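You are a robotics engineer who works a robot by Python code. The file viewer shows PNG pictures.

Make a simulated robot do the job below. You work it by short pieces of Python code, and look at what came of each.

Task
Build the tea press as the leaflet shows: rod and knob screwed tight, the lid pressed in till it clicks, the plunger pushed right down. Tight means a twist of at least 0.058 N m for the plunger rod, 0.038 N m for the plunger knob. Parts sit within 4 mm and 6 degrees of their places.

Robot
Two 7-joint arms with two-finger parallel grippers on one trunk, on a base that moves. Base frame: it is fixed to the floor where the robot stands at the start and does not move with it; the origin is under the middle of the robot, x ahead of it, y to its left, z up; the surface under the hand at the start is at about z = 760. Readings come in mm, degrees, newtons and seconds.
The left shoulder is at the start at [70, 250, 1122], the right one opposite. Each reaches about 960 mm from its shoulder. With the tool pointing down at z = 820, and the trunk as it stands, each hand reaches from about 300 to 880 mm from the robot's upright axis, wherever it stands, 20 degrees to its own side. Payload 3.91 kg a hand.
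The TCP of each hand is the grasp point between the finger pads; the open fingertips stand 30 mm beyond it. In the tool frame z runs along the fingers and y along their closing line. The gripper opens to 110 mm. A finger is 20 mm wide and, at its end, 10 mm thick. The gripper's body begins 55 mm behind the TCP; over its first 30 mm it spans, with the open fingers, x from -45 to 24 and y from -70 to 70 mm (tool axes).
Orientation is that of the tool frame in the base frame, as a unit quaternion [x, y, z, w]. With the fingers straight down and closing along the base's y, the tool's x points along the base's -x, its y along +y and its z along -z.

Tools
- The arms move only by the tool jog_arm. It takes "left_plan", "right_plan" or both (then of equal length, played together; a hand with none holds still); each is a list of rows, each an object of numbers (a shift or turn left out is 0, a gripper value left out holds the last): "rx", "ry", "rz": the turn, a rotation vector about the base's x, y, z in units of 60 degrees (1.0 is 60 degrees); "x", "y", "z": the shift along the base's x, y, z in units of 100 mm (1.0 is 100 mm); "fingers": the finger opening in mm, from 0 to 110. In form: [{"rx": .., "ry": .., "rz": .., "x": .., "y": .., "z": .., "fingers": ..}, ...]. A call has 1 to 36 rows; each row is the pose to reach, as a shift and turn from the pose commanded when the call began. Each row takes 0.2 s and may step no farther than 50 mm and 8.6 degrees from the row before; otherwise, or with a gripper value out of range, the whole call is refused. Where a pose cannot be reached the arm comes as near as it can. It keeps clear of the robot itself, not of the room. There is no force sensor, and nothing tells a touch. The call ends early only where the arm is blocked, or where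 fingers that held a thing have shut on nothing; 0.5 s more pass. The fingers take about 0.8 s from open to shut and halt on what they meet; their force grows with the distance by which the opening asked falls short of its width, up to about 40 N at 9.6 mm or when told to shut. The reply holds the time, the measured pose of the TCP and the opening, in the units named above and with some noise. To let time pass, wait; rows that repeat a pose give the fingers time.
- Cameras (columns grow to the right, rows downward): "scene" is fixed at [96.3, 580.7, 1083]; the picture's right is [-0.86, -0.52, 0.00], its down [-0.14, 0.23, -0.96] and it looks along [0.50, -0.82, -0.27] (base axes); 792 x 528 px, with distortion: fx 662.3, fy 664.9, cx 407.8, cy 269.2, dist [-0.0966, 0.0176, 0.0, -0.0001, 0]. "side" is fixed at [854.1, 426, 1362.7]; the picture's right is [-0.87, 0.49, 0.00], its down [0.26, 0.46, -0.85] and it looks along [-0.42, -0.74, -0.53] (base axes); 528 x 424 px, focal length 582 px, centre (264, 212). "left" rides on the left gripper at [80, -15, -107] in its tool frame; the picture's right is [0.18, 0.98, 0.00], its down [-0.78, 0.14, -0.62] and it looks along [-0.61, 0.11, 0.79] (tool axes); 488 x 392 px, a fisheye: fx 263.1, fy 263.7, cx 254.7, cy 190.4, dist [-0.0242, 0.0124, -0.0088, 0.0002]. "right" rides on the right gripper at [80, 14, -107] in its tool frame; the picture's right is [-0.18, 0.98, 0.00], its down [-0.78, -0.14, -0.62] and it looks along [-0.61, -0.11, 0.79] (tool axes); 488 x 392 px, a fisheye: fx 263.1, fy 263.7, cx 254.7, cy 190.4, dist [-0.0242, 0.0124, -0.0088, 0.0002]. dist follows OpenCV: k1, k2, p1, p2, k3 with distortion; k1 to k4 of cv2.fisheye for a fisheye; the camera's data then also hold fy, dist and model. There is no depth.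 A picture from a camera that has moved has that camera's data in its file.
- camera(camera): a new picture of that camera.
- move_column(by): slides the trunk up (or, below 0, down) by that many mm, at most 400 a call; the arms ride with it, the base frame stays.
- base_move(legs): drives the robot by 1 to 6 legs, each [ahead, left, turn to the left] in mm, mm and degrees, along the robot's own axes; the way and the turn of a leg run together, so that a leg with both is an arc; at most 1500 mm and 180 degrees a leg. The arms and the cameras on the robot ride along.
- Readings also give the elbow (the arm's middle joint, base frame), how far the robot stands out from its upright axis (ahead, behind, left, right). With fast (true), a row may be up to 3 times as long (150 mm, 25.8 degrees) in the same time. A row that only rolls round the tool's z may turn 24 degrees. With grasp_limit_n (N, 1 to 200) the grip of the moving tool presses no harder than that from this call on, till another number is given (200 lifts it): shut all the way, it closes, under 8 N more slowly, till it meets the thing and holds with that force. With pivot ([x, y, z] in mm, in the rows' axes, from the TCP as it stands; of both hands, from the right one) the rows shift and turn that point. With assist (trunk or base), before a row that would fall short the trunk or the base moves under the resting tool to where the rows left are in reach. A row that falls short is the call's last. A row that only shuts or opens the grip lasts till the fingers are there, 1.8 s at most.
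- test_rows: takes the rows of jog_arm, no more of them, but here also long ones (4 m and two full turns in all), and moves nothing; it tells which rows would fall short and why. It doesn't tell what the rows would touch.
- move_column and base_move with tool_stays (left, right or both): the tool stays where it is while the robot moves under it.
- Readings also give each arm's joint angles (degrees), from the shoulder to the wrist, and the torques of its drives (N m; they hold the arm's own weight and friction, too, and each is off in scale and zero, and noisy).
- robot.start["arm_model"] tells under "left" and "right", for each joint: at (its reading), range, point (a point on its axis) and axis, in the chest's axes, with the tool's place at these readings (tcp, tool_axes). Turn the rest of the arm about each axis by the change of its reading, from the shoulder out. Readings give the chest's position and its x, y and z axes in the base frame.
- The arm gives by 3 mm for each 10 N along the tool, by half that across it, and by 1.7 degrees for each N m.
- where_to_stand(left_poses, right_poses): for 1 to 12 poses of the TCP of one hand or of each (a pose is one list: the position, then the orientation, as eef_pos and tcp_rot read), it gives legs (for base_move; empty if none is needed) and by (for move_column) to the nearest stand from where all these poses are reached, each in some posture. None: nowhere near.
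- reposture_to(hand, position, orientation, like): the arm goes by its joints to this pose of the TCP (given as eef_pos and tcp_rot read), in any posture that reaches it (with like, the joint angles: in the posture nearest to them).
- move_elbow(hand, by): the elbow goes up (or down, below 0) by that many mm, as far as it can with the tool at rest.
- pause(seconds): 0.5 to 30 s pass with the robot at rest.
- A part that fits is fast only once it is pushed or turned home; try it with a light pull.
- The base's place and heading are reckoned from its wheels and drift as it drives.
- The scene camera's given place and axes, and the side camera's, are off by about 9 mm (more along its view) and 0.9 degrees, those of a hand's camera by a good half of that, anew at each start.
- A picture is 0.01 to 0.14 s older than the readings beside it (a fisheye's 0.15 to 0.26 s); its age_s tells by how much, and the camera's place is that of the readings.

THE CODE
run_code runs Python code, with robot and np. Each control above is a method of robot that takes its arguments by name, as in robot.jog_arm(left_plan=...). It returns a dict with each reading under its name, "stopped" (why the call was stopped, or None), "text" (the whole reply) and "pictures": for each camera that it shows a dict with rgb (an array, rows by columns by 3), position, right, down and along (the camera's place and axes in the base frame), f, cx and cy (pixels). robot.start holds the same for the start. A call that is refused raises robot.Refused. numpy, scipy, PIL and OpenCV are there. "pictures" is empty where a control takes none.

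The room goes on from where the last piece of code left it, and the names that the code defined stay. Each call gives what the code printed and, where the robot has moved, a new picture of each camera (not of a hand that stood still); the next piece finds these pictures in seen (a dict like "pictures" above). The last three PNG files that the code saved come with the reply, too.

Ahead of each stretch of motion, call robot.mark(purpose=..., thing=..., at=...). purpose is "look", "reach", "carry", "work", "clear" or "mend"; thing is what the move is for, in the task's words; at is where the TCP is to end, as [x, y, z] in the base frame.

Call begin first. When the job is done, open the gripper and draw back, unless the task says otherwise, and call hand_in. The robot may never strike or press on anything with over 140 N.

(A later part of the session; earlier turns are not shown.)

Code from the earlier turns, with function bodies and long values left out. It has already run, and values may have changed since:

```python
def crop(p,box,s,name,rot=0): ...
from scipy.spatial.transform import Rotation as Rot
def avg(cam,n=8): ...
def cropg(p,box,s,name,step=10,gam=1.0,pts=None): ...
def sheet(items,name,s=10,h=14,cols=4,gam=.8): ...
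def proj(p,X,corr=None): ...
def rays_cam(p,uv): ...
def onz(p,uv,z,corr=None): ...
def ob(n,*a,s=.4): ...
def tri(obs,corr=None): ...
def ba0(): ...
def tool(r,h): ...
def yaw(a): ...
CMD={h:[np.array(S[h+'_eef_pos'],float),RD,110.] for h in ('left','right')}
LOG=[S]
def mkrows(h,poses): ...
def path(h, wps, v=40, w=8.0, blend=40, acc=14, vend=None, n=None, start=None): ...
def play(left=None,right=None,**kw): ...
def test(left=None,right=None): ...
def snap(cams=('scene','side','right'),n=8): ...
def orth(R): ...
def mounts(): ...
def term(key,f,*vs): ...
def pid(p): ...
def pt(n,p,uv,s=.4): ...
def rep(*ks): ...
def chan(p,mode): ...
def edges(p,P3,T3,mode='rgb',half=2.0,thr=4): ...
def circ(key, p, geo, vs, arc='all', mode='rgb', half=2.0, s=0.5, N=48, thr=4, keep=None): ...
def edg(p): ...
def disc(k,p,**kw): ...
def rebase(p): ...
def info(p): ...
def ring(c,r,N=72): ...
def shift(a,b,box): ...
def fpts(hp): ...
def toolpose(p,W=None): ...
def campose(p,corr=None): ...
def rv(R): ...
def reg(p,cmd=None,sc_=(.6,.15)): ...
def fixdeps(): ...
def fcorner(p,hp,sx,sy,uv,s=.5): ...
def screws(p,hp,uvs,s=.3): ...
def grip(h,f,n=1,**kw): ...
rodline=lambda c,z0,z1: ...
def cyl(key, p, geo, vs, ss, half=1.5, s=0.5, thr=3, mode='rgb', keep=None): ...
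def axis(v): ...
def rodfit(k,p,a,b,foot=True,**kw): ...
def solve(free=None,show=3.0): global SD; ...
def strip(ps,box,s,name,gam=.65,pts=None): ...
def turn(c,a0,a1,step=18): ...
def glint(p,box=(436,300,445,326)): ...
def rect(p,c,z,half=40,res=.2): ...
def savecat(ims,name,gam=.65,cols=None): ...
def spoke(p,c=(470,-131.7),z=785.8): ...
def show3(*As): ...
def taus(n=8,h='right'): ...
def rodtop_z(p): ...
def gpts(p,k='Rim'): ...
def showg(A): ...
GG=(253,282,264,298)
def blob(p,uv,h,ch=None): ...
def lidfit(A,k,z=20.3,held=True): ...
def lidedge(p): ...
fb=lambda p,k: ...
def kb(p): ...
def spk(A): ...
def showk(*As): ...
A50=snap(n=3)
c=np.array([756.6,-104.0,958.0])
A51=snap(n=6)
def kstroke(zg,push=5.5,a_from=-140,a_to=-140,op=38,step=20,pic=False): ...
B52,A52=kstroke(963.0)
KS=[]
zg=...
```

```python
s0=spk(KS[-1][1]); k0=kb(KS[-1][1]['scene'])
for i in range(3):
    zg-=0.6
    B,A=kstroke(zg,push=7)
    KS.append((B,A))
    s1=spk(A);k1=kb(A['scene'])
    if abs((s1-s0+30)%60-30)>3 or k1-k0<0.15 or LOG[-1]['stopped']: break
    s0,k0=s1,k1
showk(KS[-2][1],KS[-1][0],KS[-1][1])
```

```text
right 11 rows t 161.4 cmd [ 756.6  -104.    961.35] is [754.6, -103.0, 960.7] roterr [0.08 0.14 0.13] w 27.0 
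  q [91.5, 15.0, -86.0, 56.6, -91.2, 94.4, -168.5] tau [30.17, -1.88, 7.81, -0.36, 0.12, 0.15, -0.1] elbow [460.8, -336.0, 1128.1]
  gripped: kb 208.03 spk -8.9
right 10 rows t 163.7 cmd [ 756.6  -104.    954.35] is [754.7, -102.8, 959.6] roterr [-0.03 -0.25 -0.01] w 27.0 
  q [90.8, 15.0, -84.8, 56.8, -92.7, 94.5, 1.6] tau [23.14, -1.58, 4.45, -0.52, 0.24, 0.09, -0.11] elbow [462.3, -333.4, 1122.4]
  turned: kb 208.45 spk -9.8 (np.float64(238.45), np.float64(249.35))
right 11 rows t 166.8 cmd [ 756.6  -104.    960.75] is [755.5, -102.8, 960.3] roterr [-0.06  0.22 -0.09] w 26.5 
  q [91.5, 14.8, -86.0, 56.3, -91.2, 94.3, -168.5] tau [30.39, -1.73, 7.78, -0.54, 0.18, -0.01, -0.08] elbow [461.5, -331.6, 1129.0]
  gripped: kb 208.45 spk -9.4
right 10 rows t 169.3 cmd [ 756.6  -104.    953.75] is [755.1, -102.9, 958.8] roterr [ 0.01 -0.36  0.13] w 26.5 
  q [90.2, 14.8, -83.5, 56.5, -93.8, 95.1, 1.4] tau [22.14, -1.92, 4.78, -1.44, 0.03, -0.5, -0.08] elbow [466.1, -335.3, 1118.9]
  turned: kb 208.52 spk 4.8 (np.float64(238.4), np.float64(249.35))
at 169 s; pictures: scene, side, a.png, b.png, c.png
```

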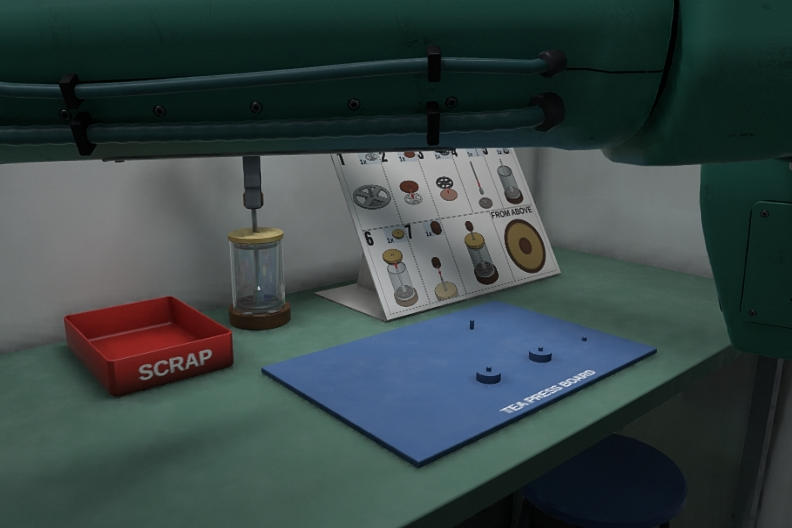

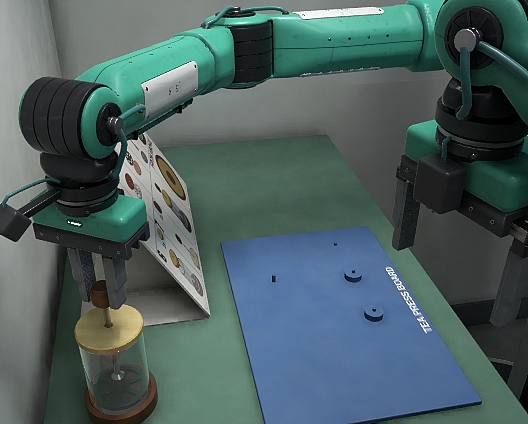

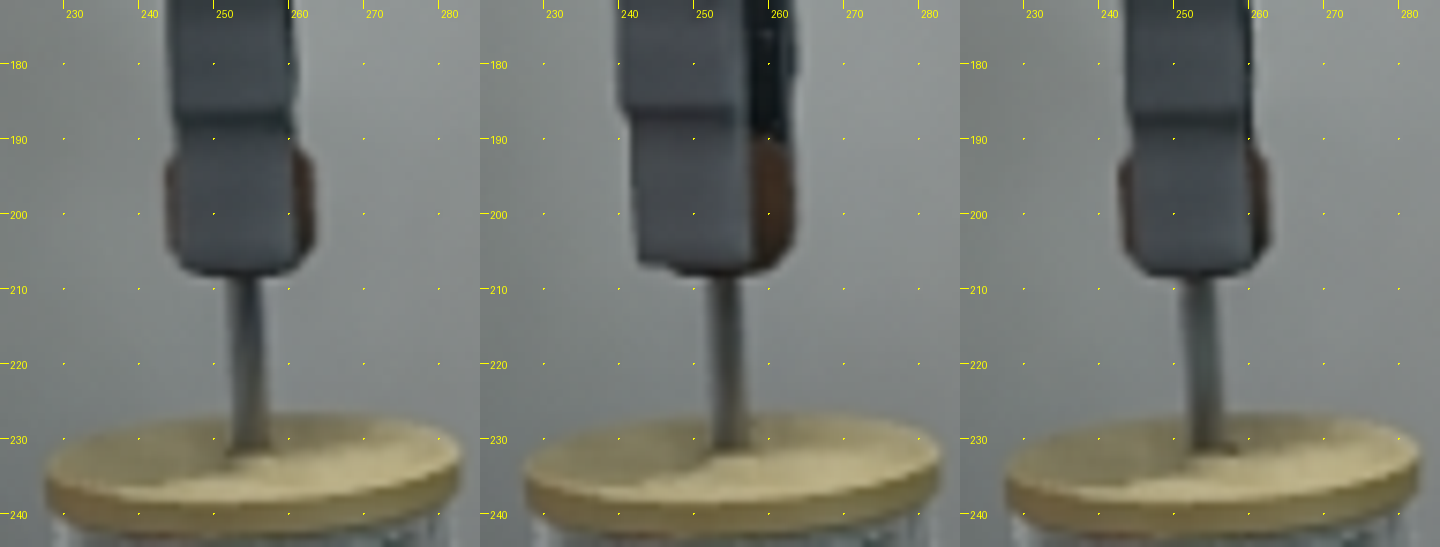

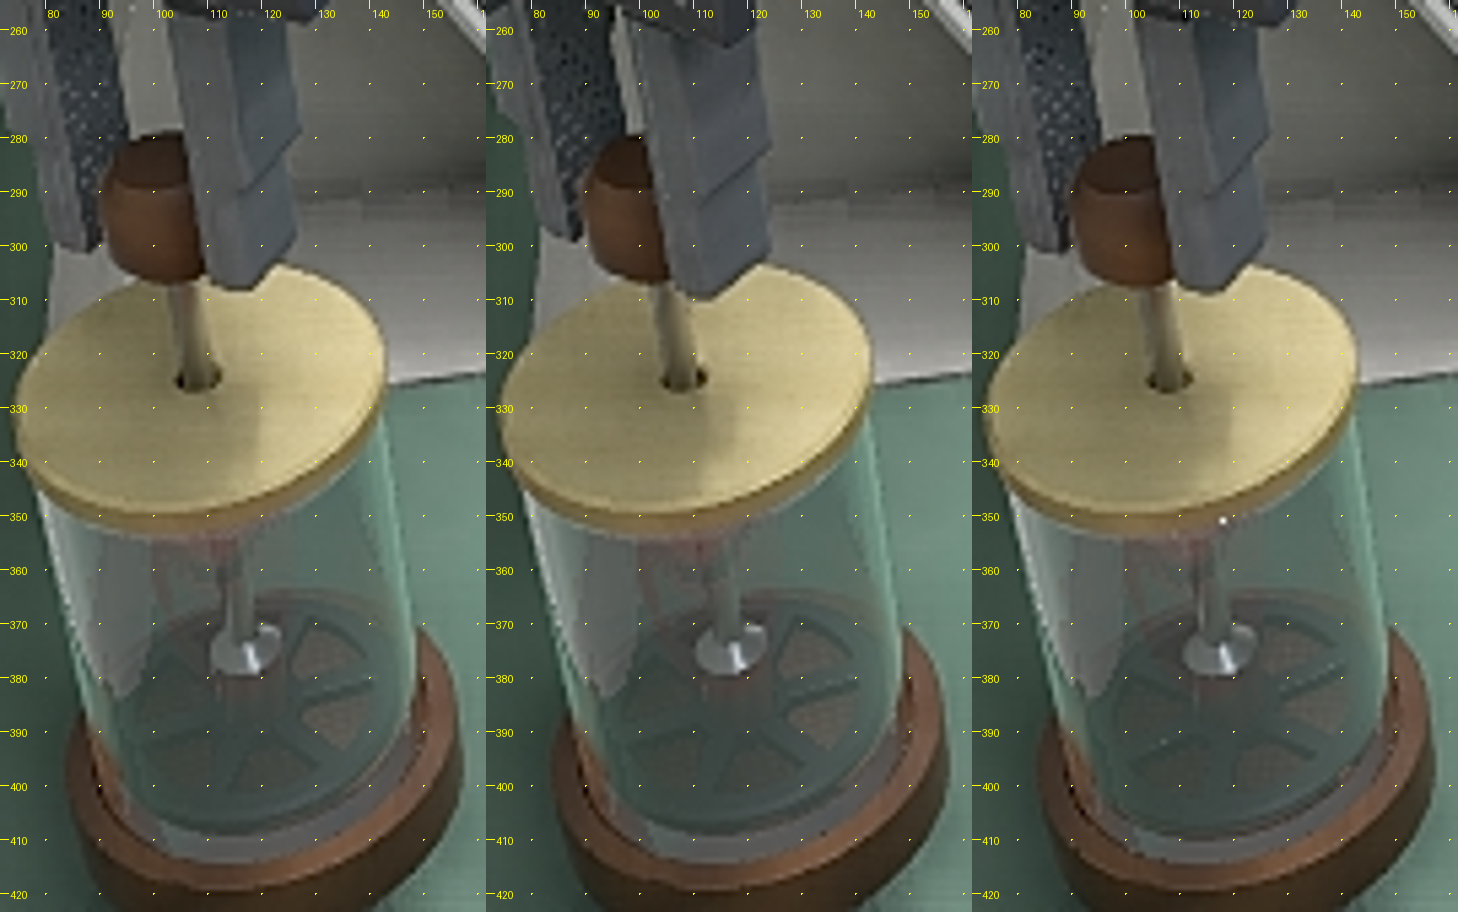

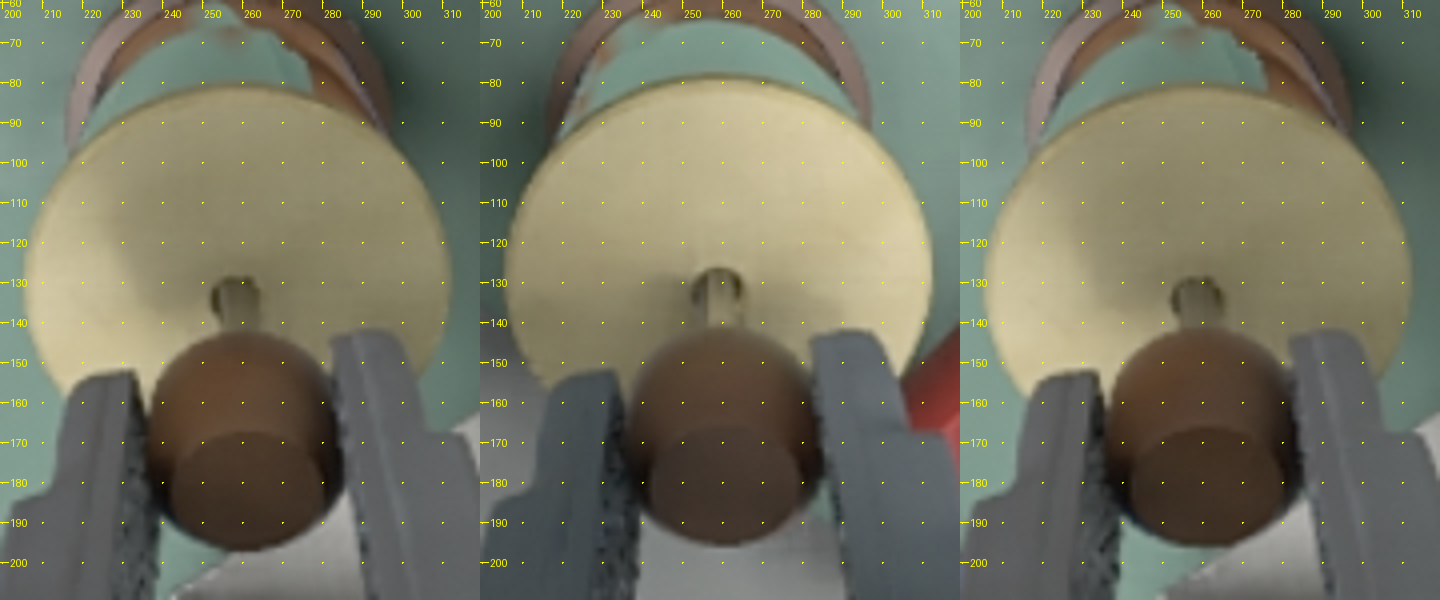

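```python
cg=np.array([756.6,-104.0,959.5]); cp=np.array([757.2,-104.4,943.5])
robot.mark(purpose='work',thing='plunger knob',at=cp.tolist())
play(right=[(cg,yaw(-140),None),(cg,yaw(-140),38)]+turn(cg,-140,-45,23.9)+[(cg,yaw(-45),0)])
B60=snap(n=8); print('gripped',kb(B60['scene']),spk(B60))
rows=[(cg+(cp-cg)*f,yaw(a),None) for f,a in ((.4,-46),(.8,-49),(1,-55))]+turn(cp,-55,-90,9)
play(right=rows)
A60=snap(n=8); print('turned',kb(A60['scene']),spk(A60),lidedge(A60['scene']))
showk(KS[-1][1],B60,A60)
```

```text
right 7 rows t 171.5 cmd [ 756.6 -104.   959.5] is [755.9, -104.0, 959.3] roterr [0.   0.   0.08] w 26.6 
  q [90.9, 14.9, -84.8, 56.6, -92.4, 94.8, -93.5] tau [30.57, -1.77, 7.47, -0.6, 0.13, -0.01, -0.02] elbow [461.2, -330.8, 1121.7]
gripped 208.48 4.1
right 7 rows t 173.3 cmd [ 757.2 -104.4  943.5] is [756.3, -103.1, 951.3] roterr [-0.16 -0.16  0.08] w 26.3 
  q [90.0, 14.7, -84.6, 56.1, -93.2, 94.3, -48.9] tau [18.43, -1.8, 1.73, -1.0, -0.04, -0.5, -0.05] elbow [464.5, -330.2, 1114.0]
turned 210.08 28.7 (np.float64(238.45), np.float64(249.35))
at 173 s; pictures: scene, right, side, a.png, b.png, c.png
```

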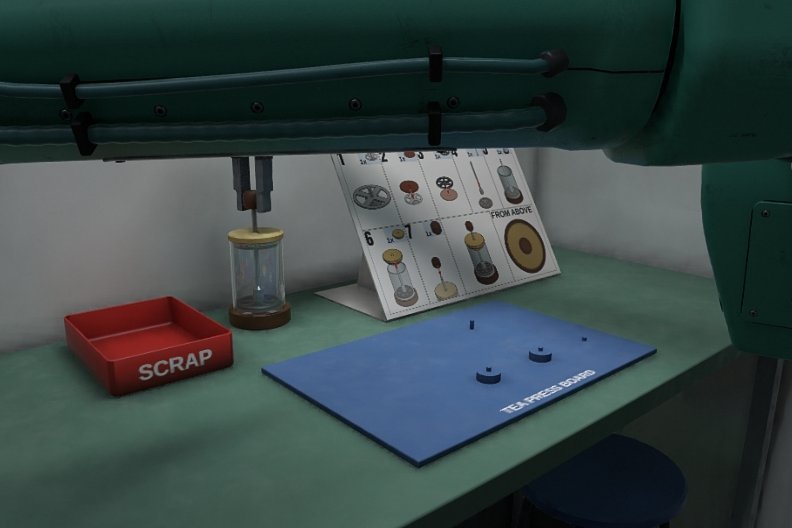

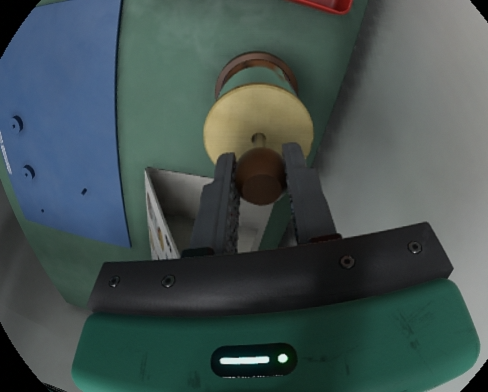

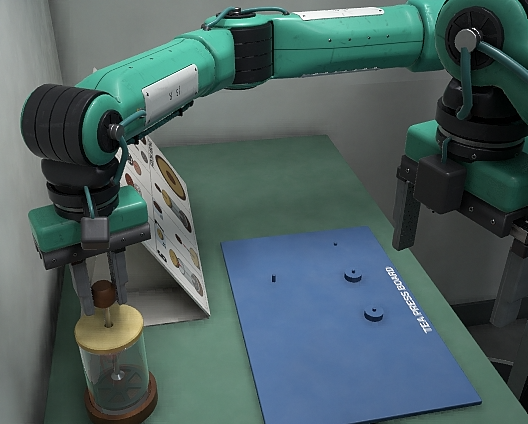

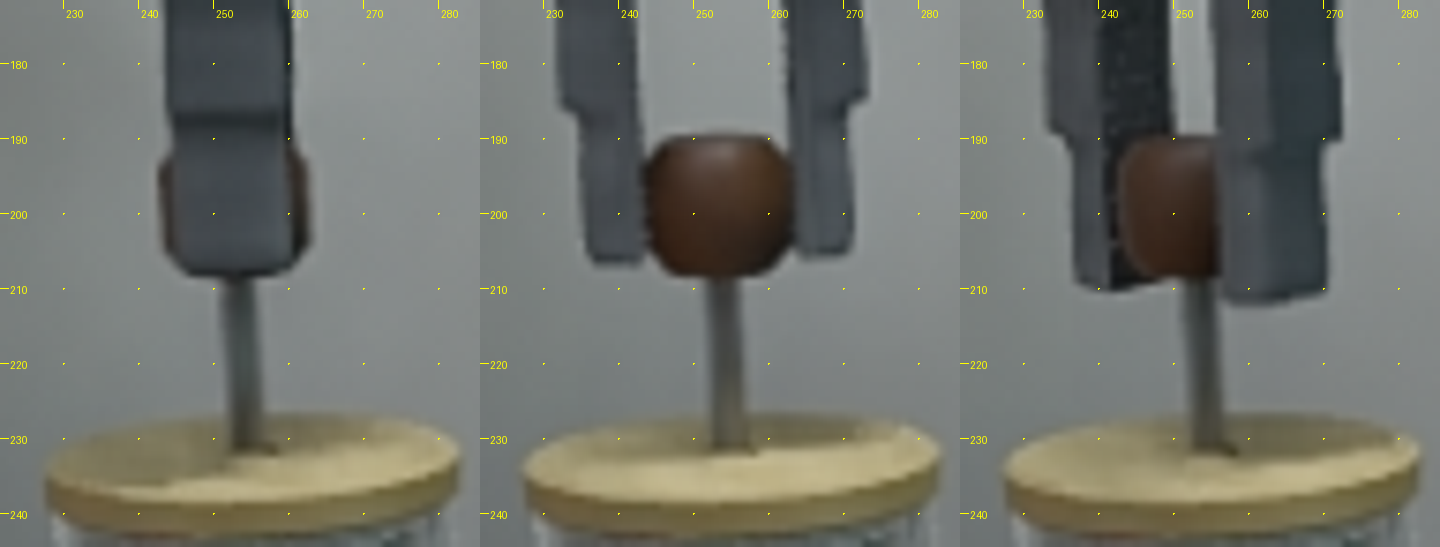

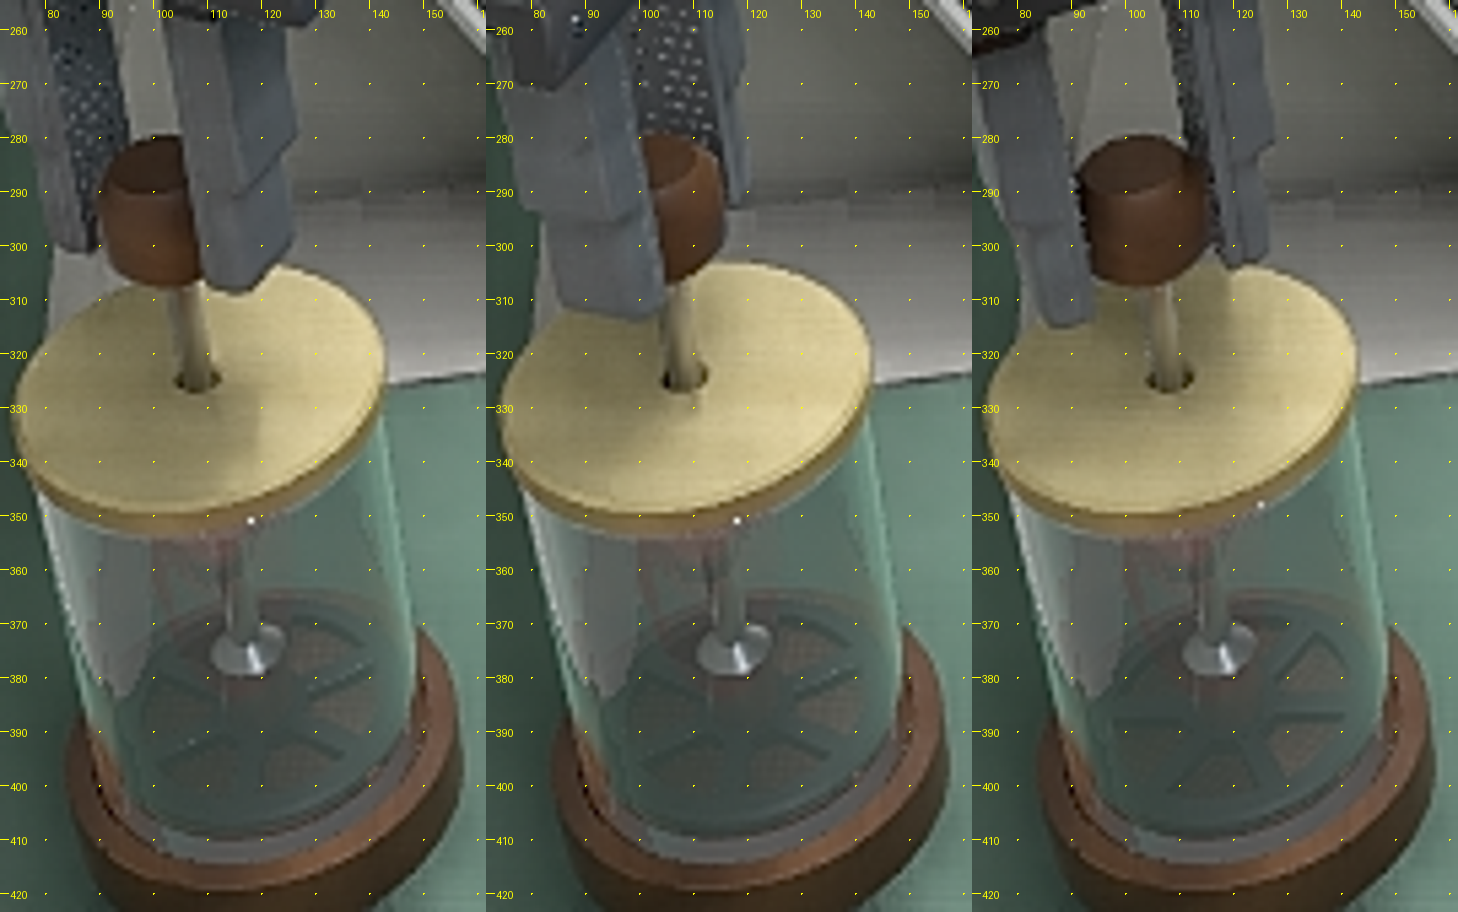

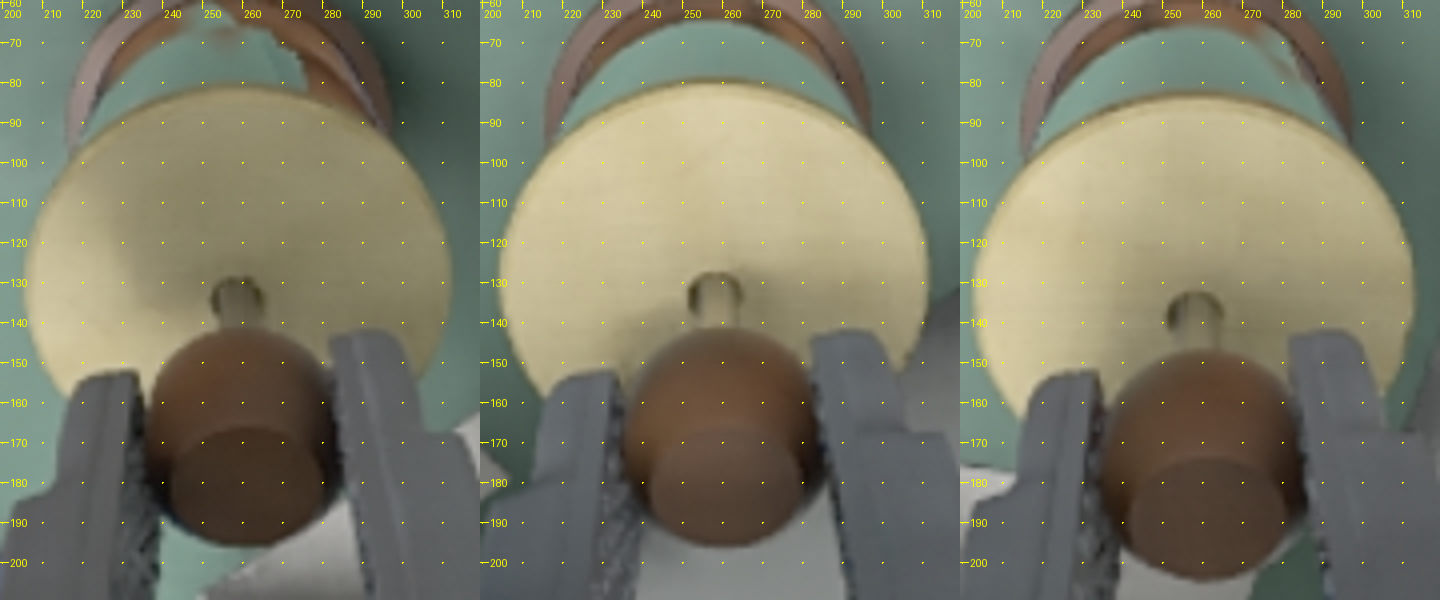

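```python
cq=cp-[0,0,6]
robot.mark(purpose='work',thing='plunger knob',at=cq.tolist())
rows=[(cp+(cq-cp)*f,yaw(-90-45*f),None) for f in np.linspace(0,1,7)[1:]]
play(right=rows)
A61=snap(n=8); print('turned',spk(A61),lidedge(A61['scene']),glint(A61['scene'],GG))
showk(B60,A60,A61)
```

```text
right 6 rows t 174.8 cmd [ 757.2 -104.4  937.5] is [755.8, -102.8, 951.0] roterr [ 0.03 -0.36  0.43] w 26.3 
  q [89.7, 14.7, -84.0, 56.1, -93.8, 94.4, -4.3] tau [10.89, -2.08, 0.25, -0.73, 0.05, -0.5, -0.01] elbow [463.3, -332.8, 1113.5]
turned -14.0 (np.float64(238.45), np.float64(249.35)) [258.49 288.09]
at 175 s; pictures: scene, right, side, a.png, b.png, c.png
```

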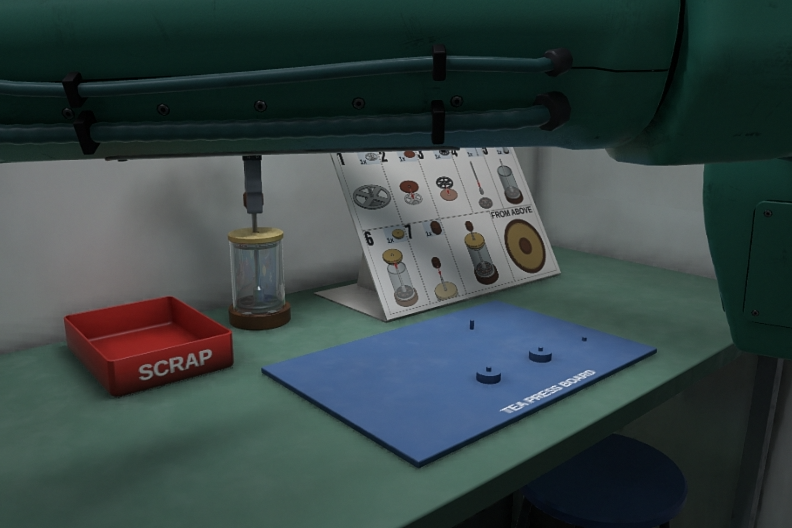

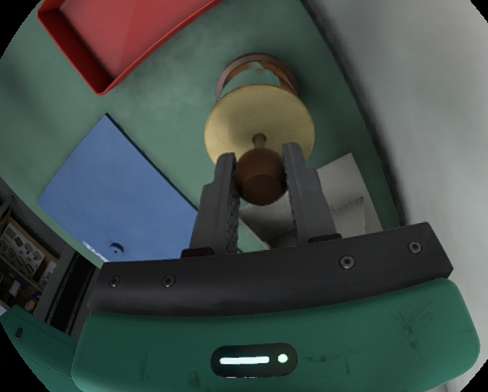

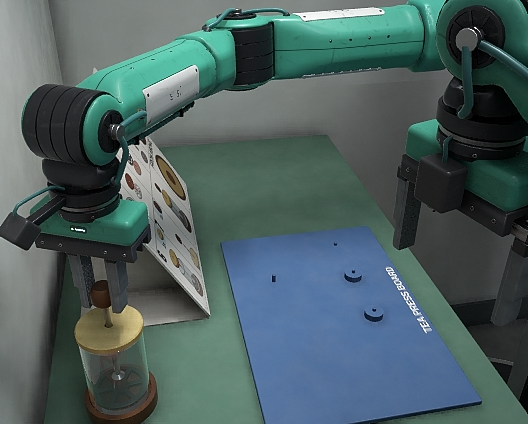

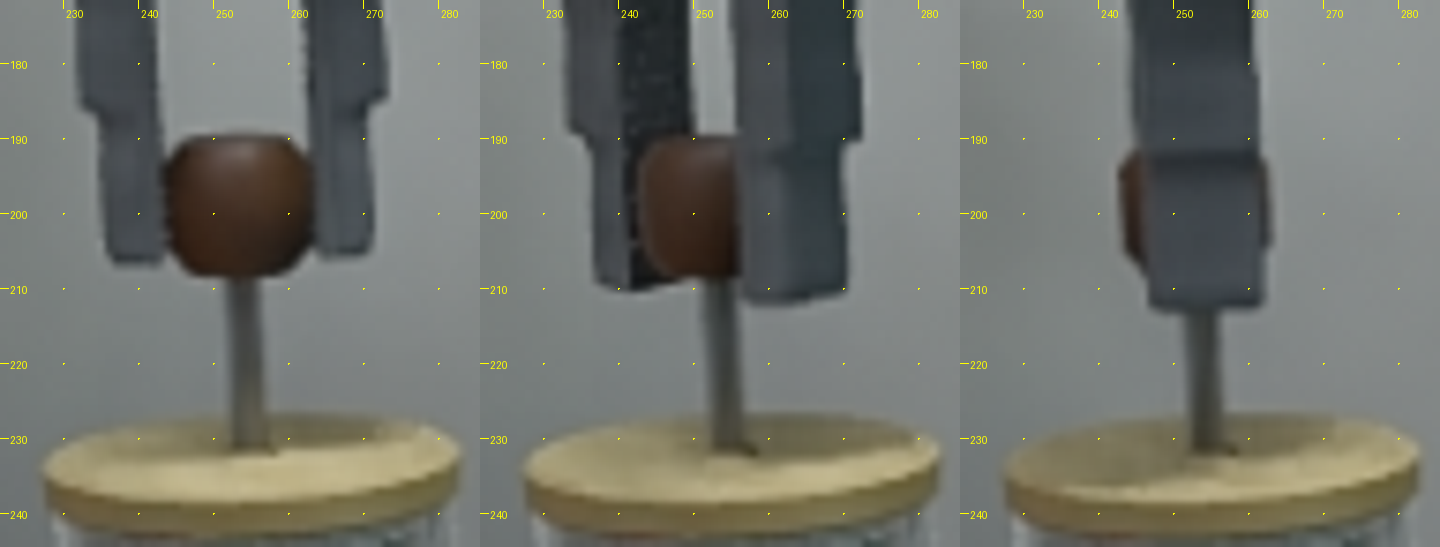

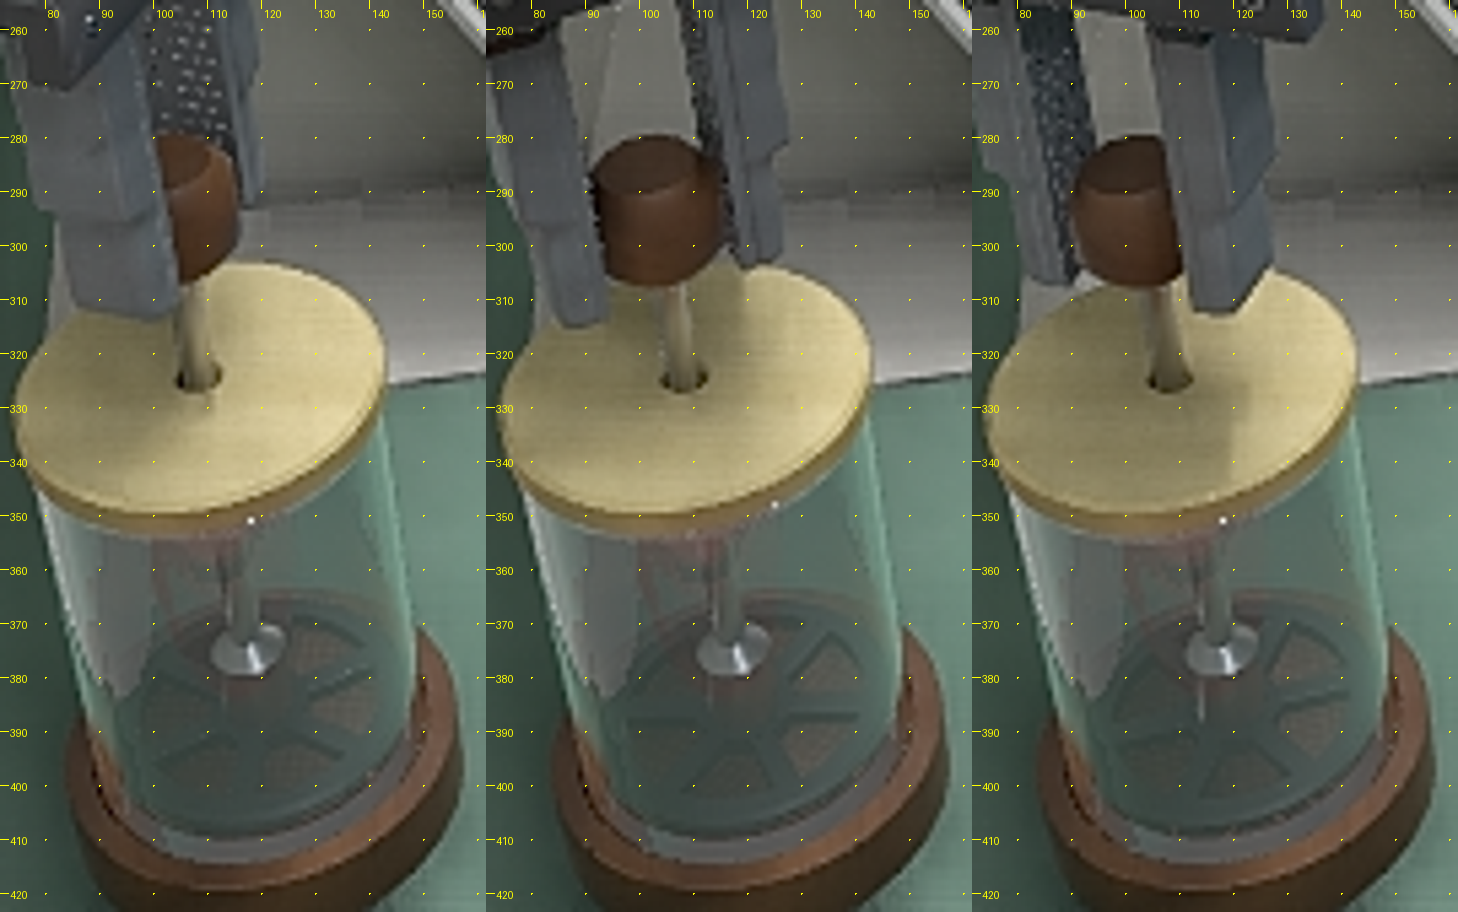

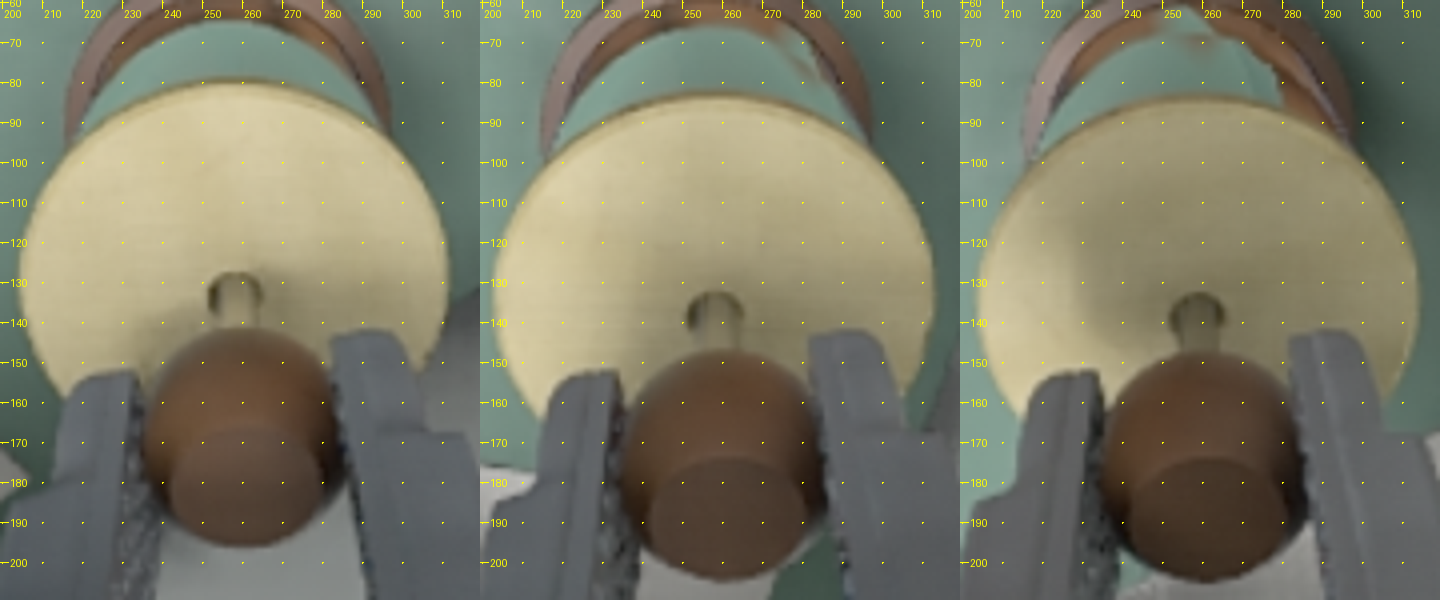

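```python
for i in range(3):
    r=robot.camera(camera='side'); print(r.get('time'),r.get('right_joint torques'),r.get('right_joint angles'))
T=taus(5)
for r in LOG[-20:]:
    e=np.degrees((Rot.from_quat(r['right_tcp_rot'])*r['cmd']['right'][1].inv()).as_rotvec())
    print(r['time'],r['right_joint torques'][0],r['right_joint torques'][6],e.round(2))
```

```text
None None None
None None None
None None None
j7 [ 0.02 -0.03 -0.07 -0.05 -0.03] mean [11.77 -2.36 -0.42 -0.79  0.08 -0.45 -0.03] sd [0.29 0.21 0.41 0.52 0.03 0.04 0.03] q7 -4.04 pos [ 755.96 -102.8   950.98]
127.3 22.69 -0.02 [-0.11 -0.03 -0.34]
128.5 24.28 -0.14 [ 0.    0.   -0.09]
131.6 30.98 -0.04 [ 0.    0.   -0.09]
133.3 23.16 -0.12 [-0.22 -0.06 -0.34]
136.0 23.8 -0.03 [-0.1  -0.4   0.24]
139.3 30.56 -0.09 [-0.25  0.05  0.13]
141.6 25.63 -0.02 [-0.15  0.07  0.13]
144.7 30.49 -0.03 [0.05 0.25 0.02]
147.1 24.19 -0.06 [-0.15  0.07  0.24]
150.2 31.26 -0.11 [-0.03  0.11  0.13]
152.6 23.0 -0.03 [ 0.04 -0.11  0.24]
155.7 30.66 -0.08 [0.   0.   0.02]
158.2 24.27 -0.1 [ 0.01 -0.36  0.24]
161.4 30.17 -0.1 [0.08 0.14 0.13]
163.7 23.14 -0.11 [-0.03 -0.25 -0.01]
166.8 30.39 -0.08 [-0.06  0.22 -0.09]
169.3 22.14 -0.08 [ 0.01 -0.36  0.13]
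171.5 30.57 -0.02 [0.   0.   0.08]
173.3 18.43 -0.05 [-0.16 -0.16  0.08]
174.8 10.89 -0.01 [ 0.03 -0.36  0.43]
at 177 s; pictures: scene, side
```

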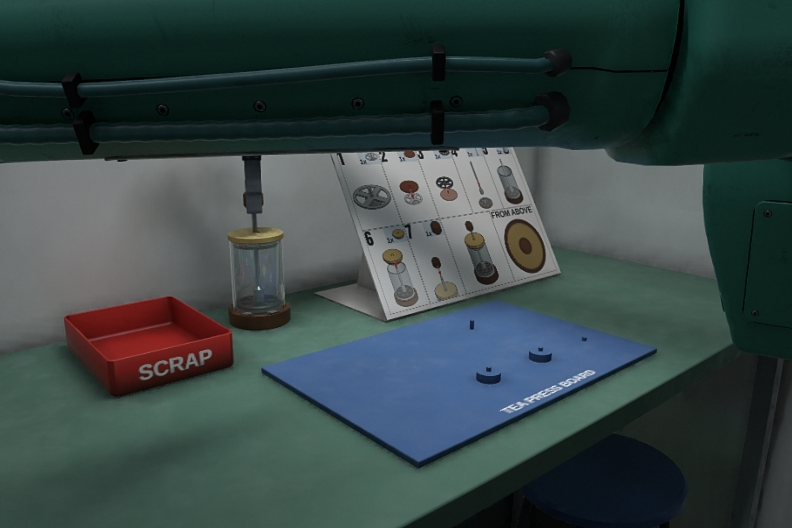

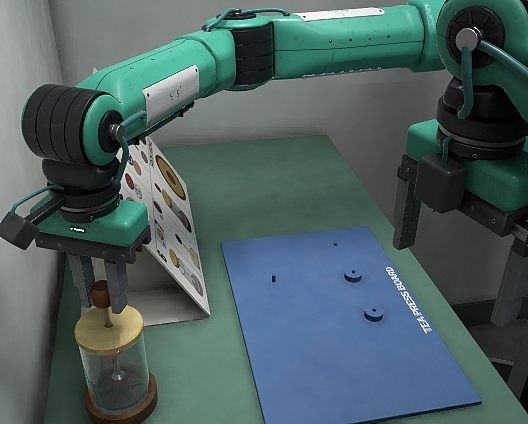

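```python
cg=np.array([756.6,-104.0,958.5]); cp=np.array([757.2,-104.4,945.0]); cq=np.array([757.2,-104.4,930.0])
robot.mark(purpose='work',thing='plunger knob',at=cq.tolist())
c0=CMD['right'][0]
play(right=[((c0+cg)/2,yaw(-135),None),(cg,yaw(-135),None),(cg,yaw(-135),38)]+turn(cg,-135,-45,23.9)+[(cg,yaw(-45),0)])
B62=snap(n=10); print('gripped',kb(B62['scene']),spk(B62))
rows=[(cg+(cp-cg)*f,yaw(a),None) for f,a in ((.4,-47),(.75,-52),(1,-60))]+[(cp+(cq-cp)*f,yaw(-60-75*f),None) for f in np.linspace(0,1,10)[1:]]
play(right=rows)
A62=snap(n=10); print('turned',spk(A62),lidedge(A62['scene']),glint(A62['scene'],GG))
showk(A61,B62,A62)
```

```text
right 8 rows t 179.8 cmd [ 756.6 -104.   958.5] is [756.3, -103.2, 958.5] roterr [-0.06  0.15  0.33] w 26.3 
  q [90.8, 15.0, -85.0, 56.8, -92.4, 94.8, -93.5] tau [30.39, -0.78, 7.88, -0.68, 0.17, 0.16, -0.07] elbow [460.8, -334.5, 1121.0]
gripped 208.49 -14.3
right 12 rows t 182.7 cmd [ 757.2 -104.4  930. ] is [755.4, -102.7, 941.5] roterr [ 0.24 -0.27  0.28] w 26.5 
  q [88.9, 14.8, -84.2, 56.2, -93.9, 93.6, -4.1] tau [14.06, -0.91, 1.2, -1.71, -0.02, 0.05, -0.02] elbow [462.0, -333.4, 1107.7]
turned -28.5 (np.float64(238.45), np.float64(249.35)) [258.18 288.04]
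at 183 s; pictures: scene, right, side, a.png, b.png, c.png
```

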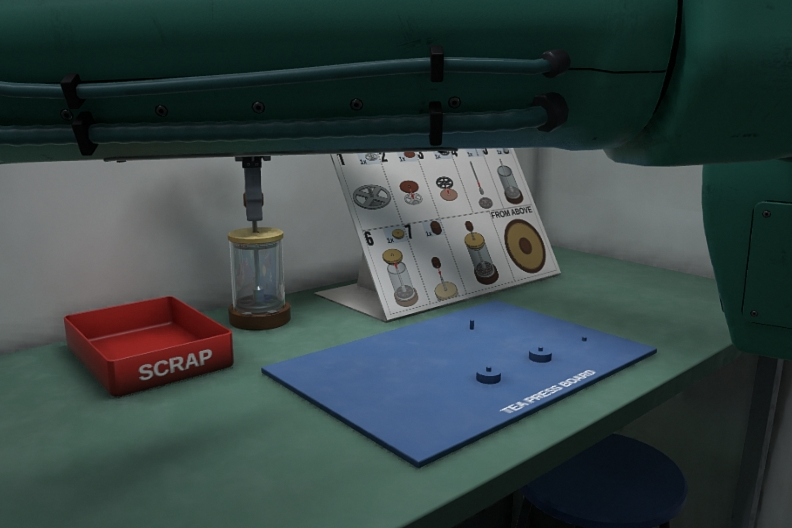

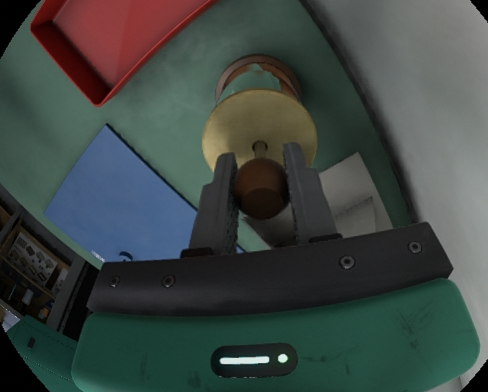

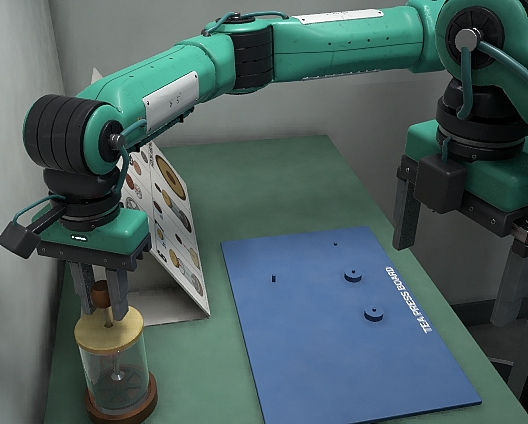

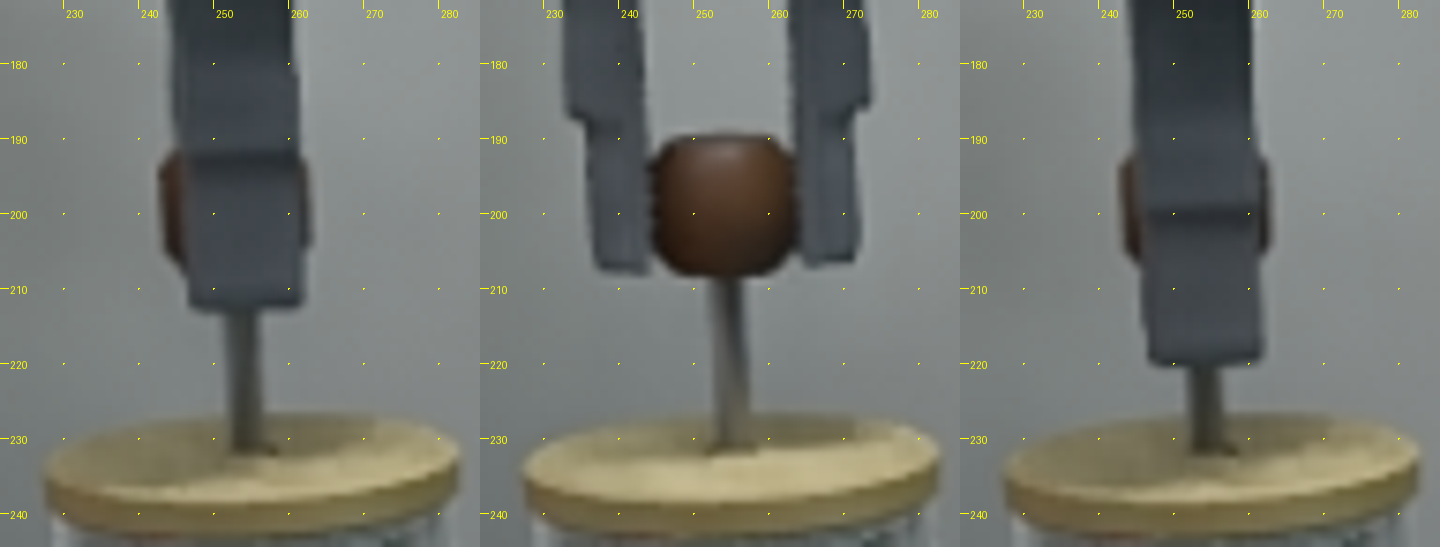

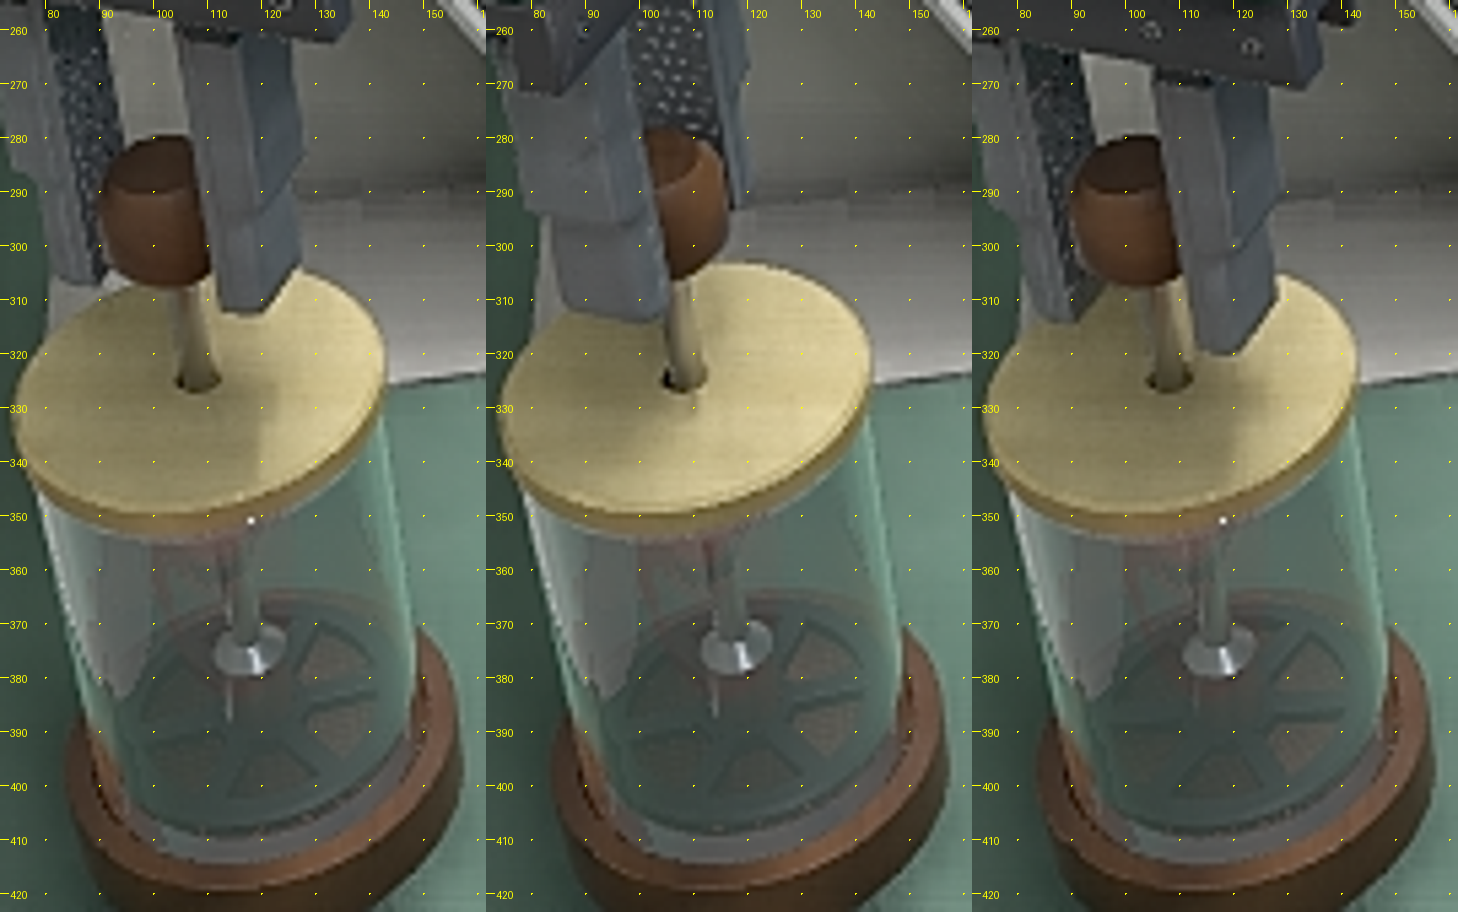

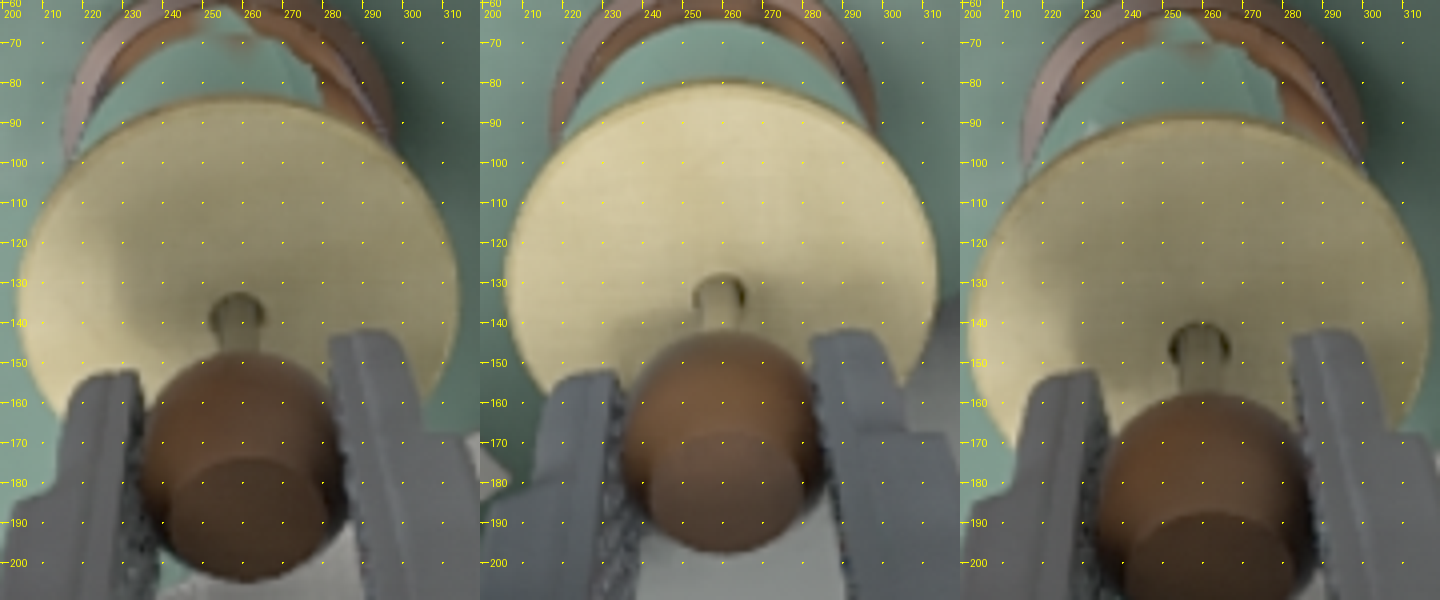

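```python
cu=np.array([756.6,-104.0,959.0])
robot.mark(purpose='work',thing='plunger knob',at=cu.tolist())
play(right=path('right',[(cu,None,None,9)],acc=5))
A63=snap(n=8); print('pulled',spk(A63),lidedge(A63['scene']))
showk(A62,A63)
strip([A62['scene'],A63['scene']],(210,165,310,340),5,'a.png',gam=.8)
```

```text
right 6 rows t 184.1 cmd [ 756.6 -104.   959. ] is [756.3, -103.2, 957.9] roterr [-0.09  0.21 -0.08] w 26.5 
  q [90.3, 14.8, -83.8, 56.5, -93.2, 95.3, -3.6] tau [31.93, -1.15, 7.65, -0.33, 0.06, 0.13, -0.08] elbow [460.9, -331.3, 1118.4]
pulled 18.3 (np.float64(238.45), np.float64(249.4))
at 184 s; pictures: scene, right, side, b.png, c.png, a.png
```

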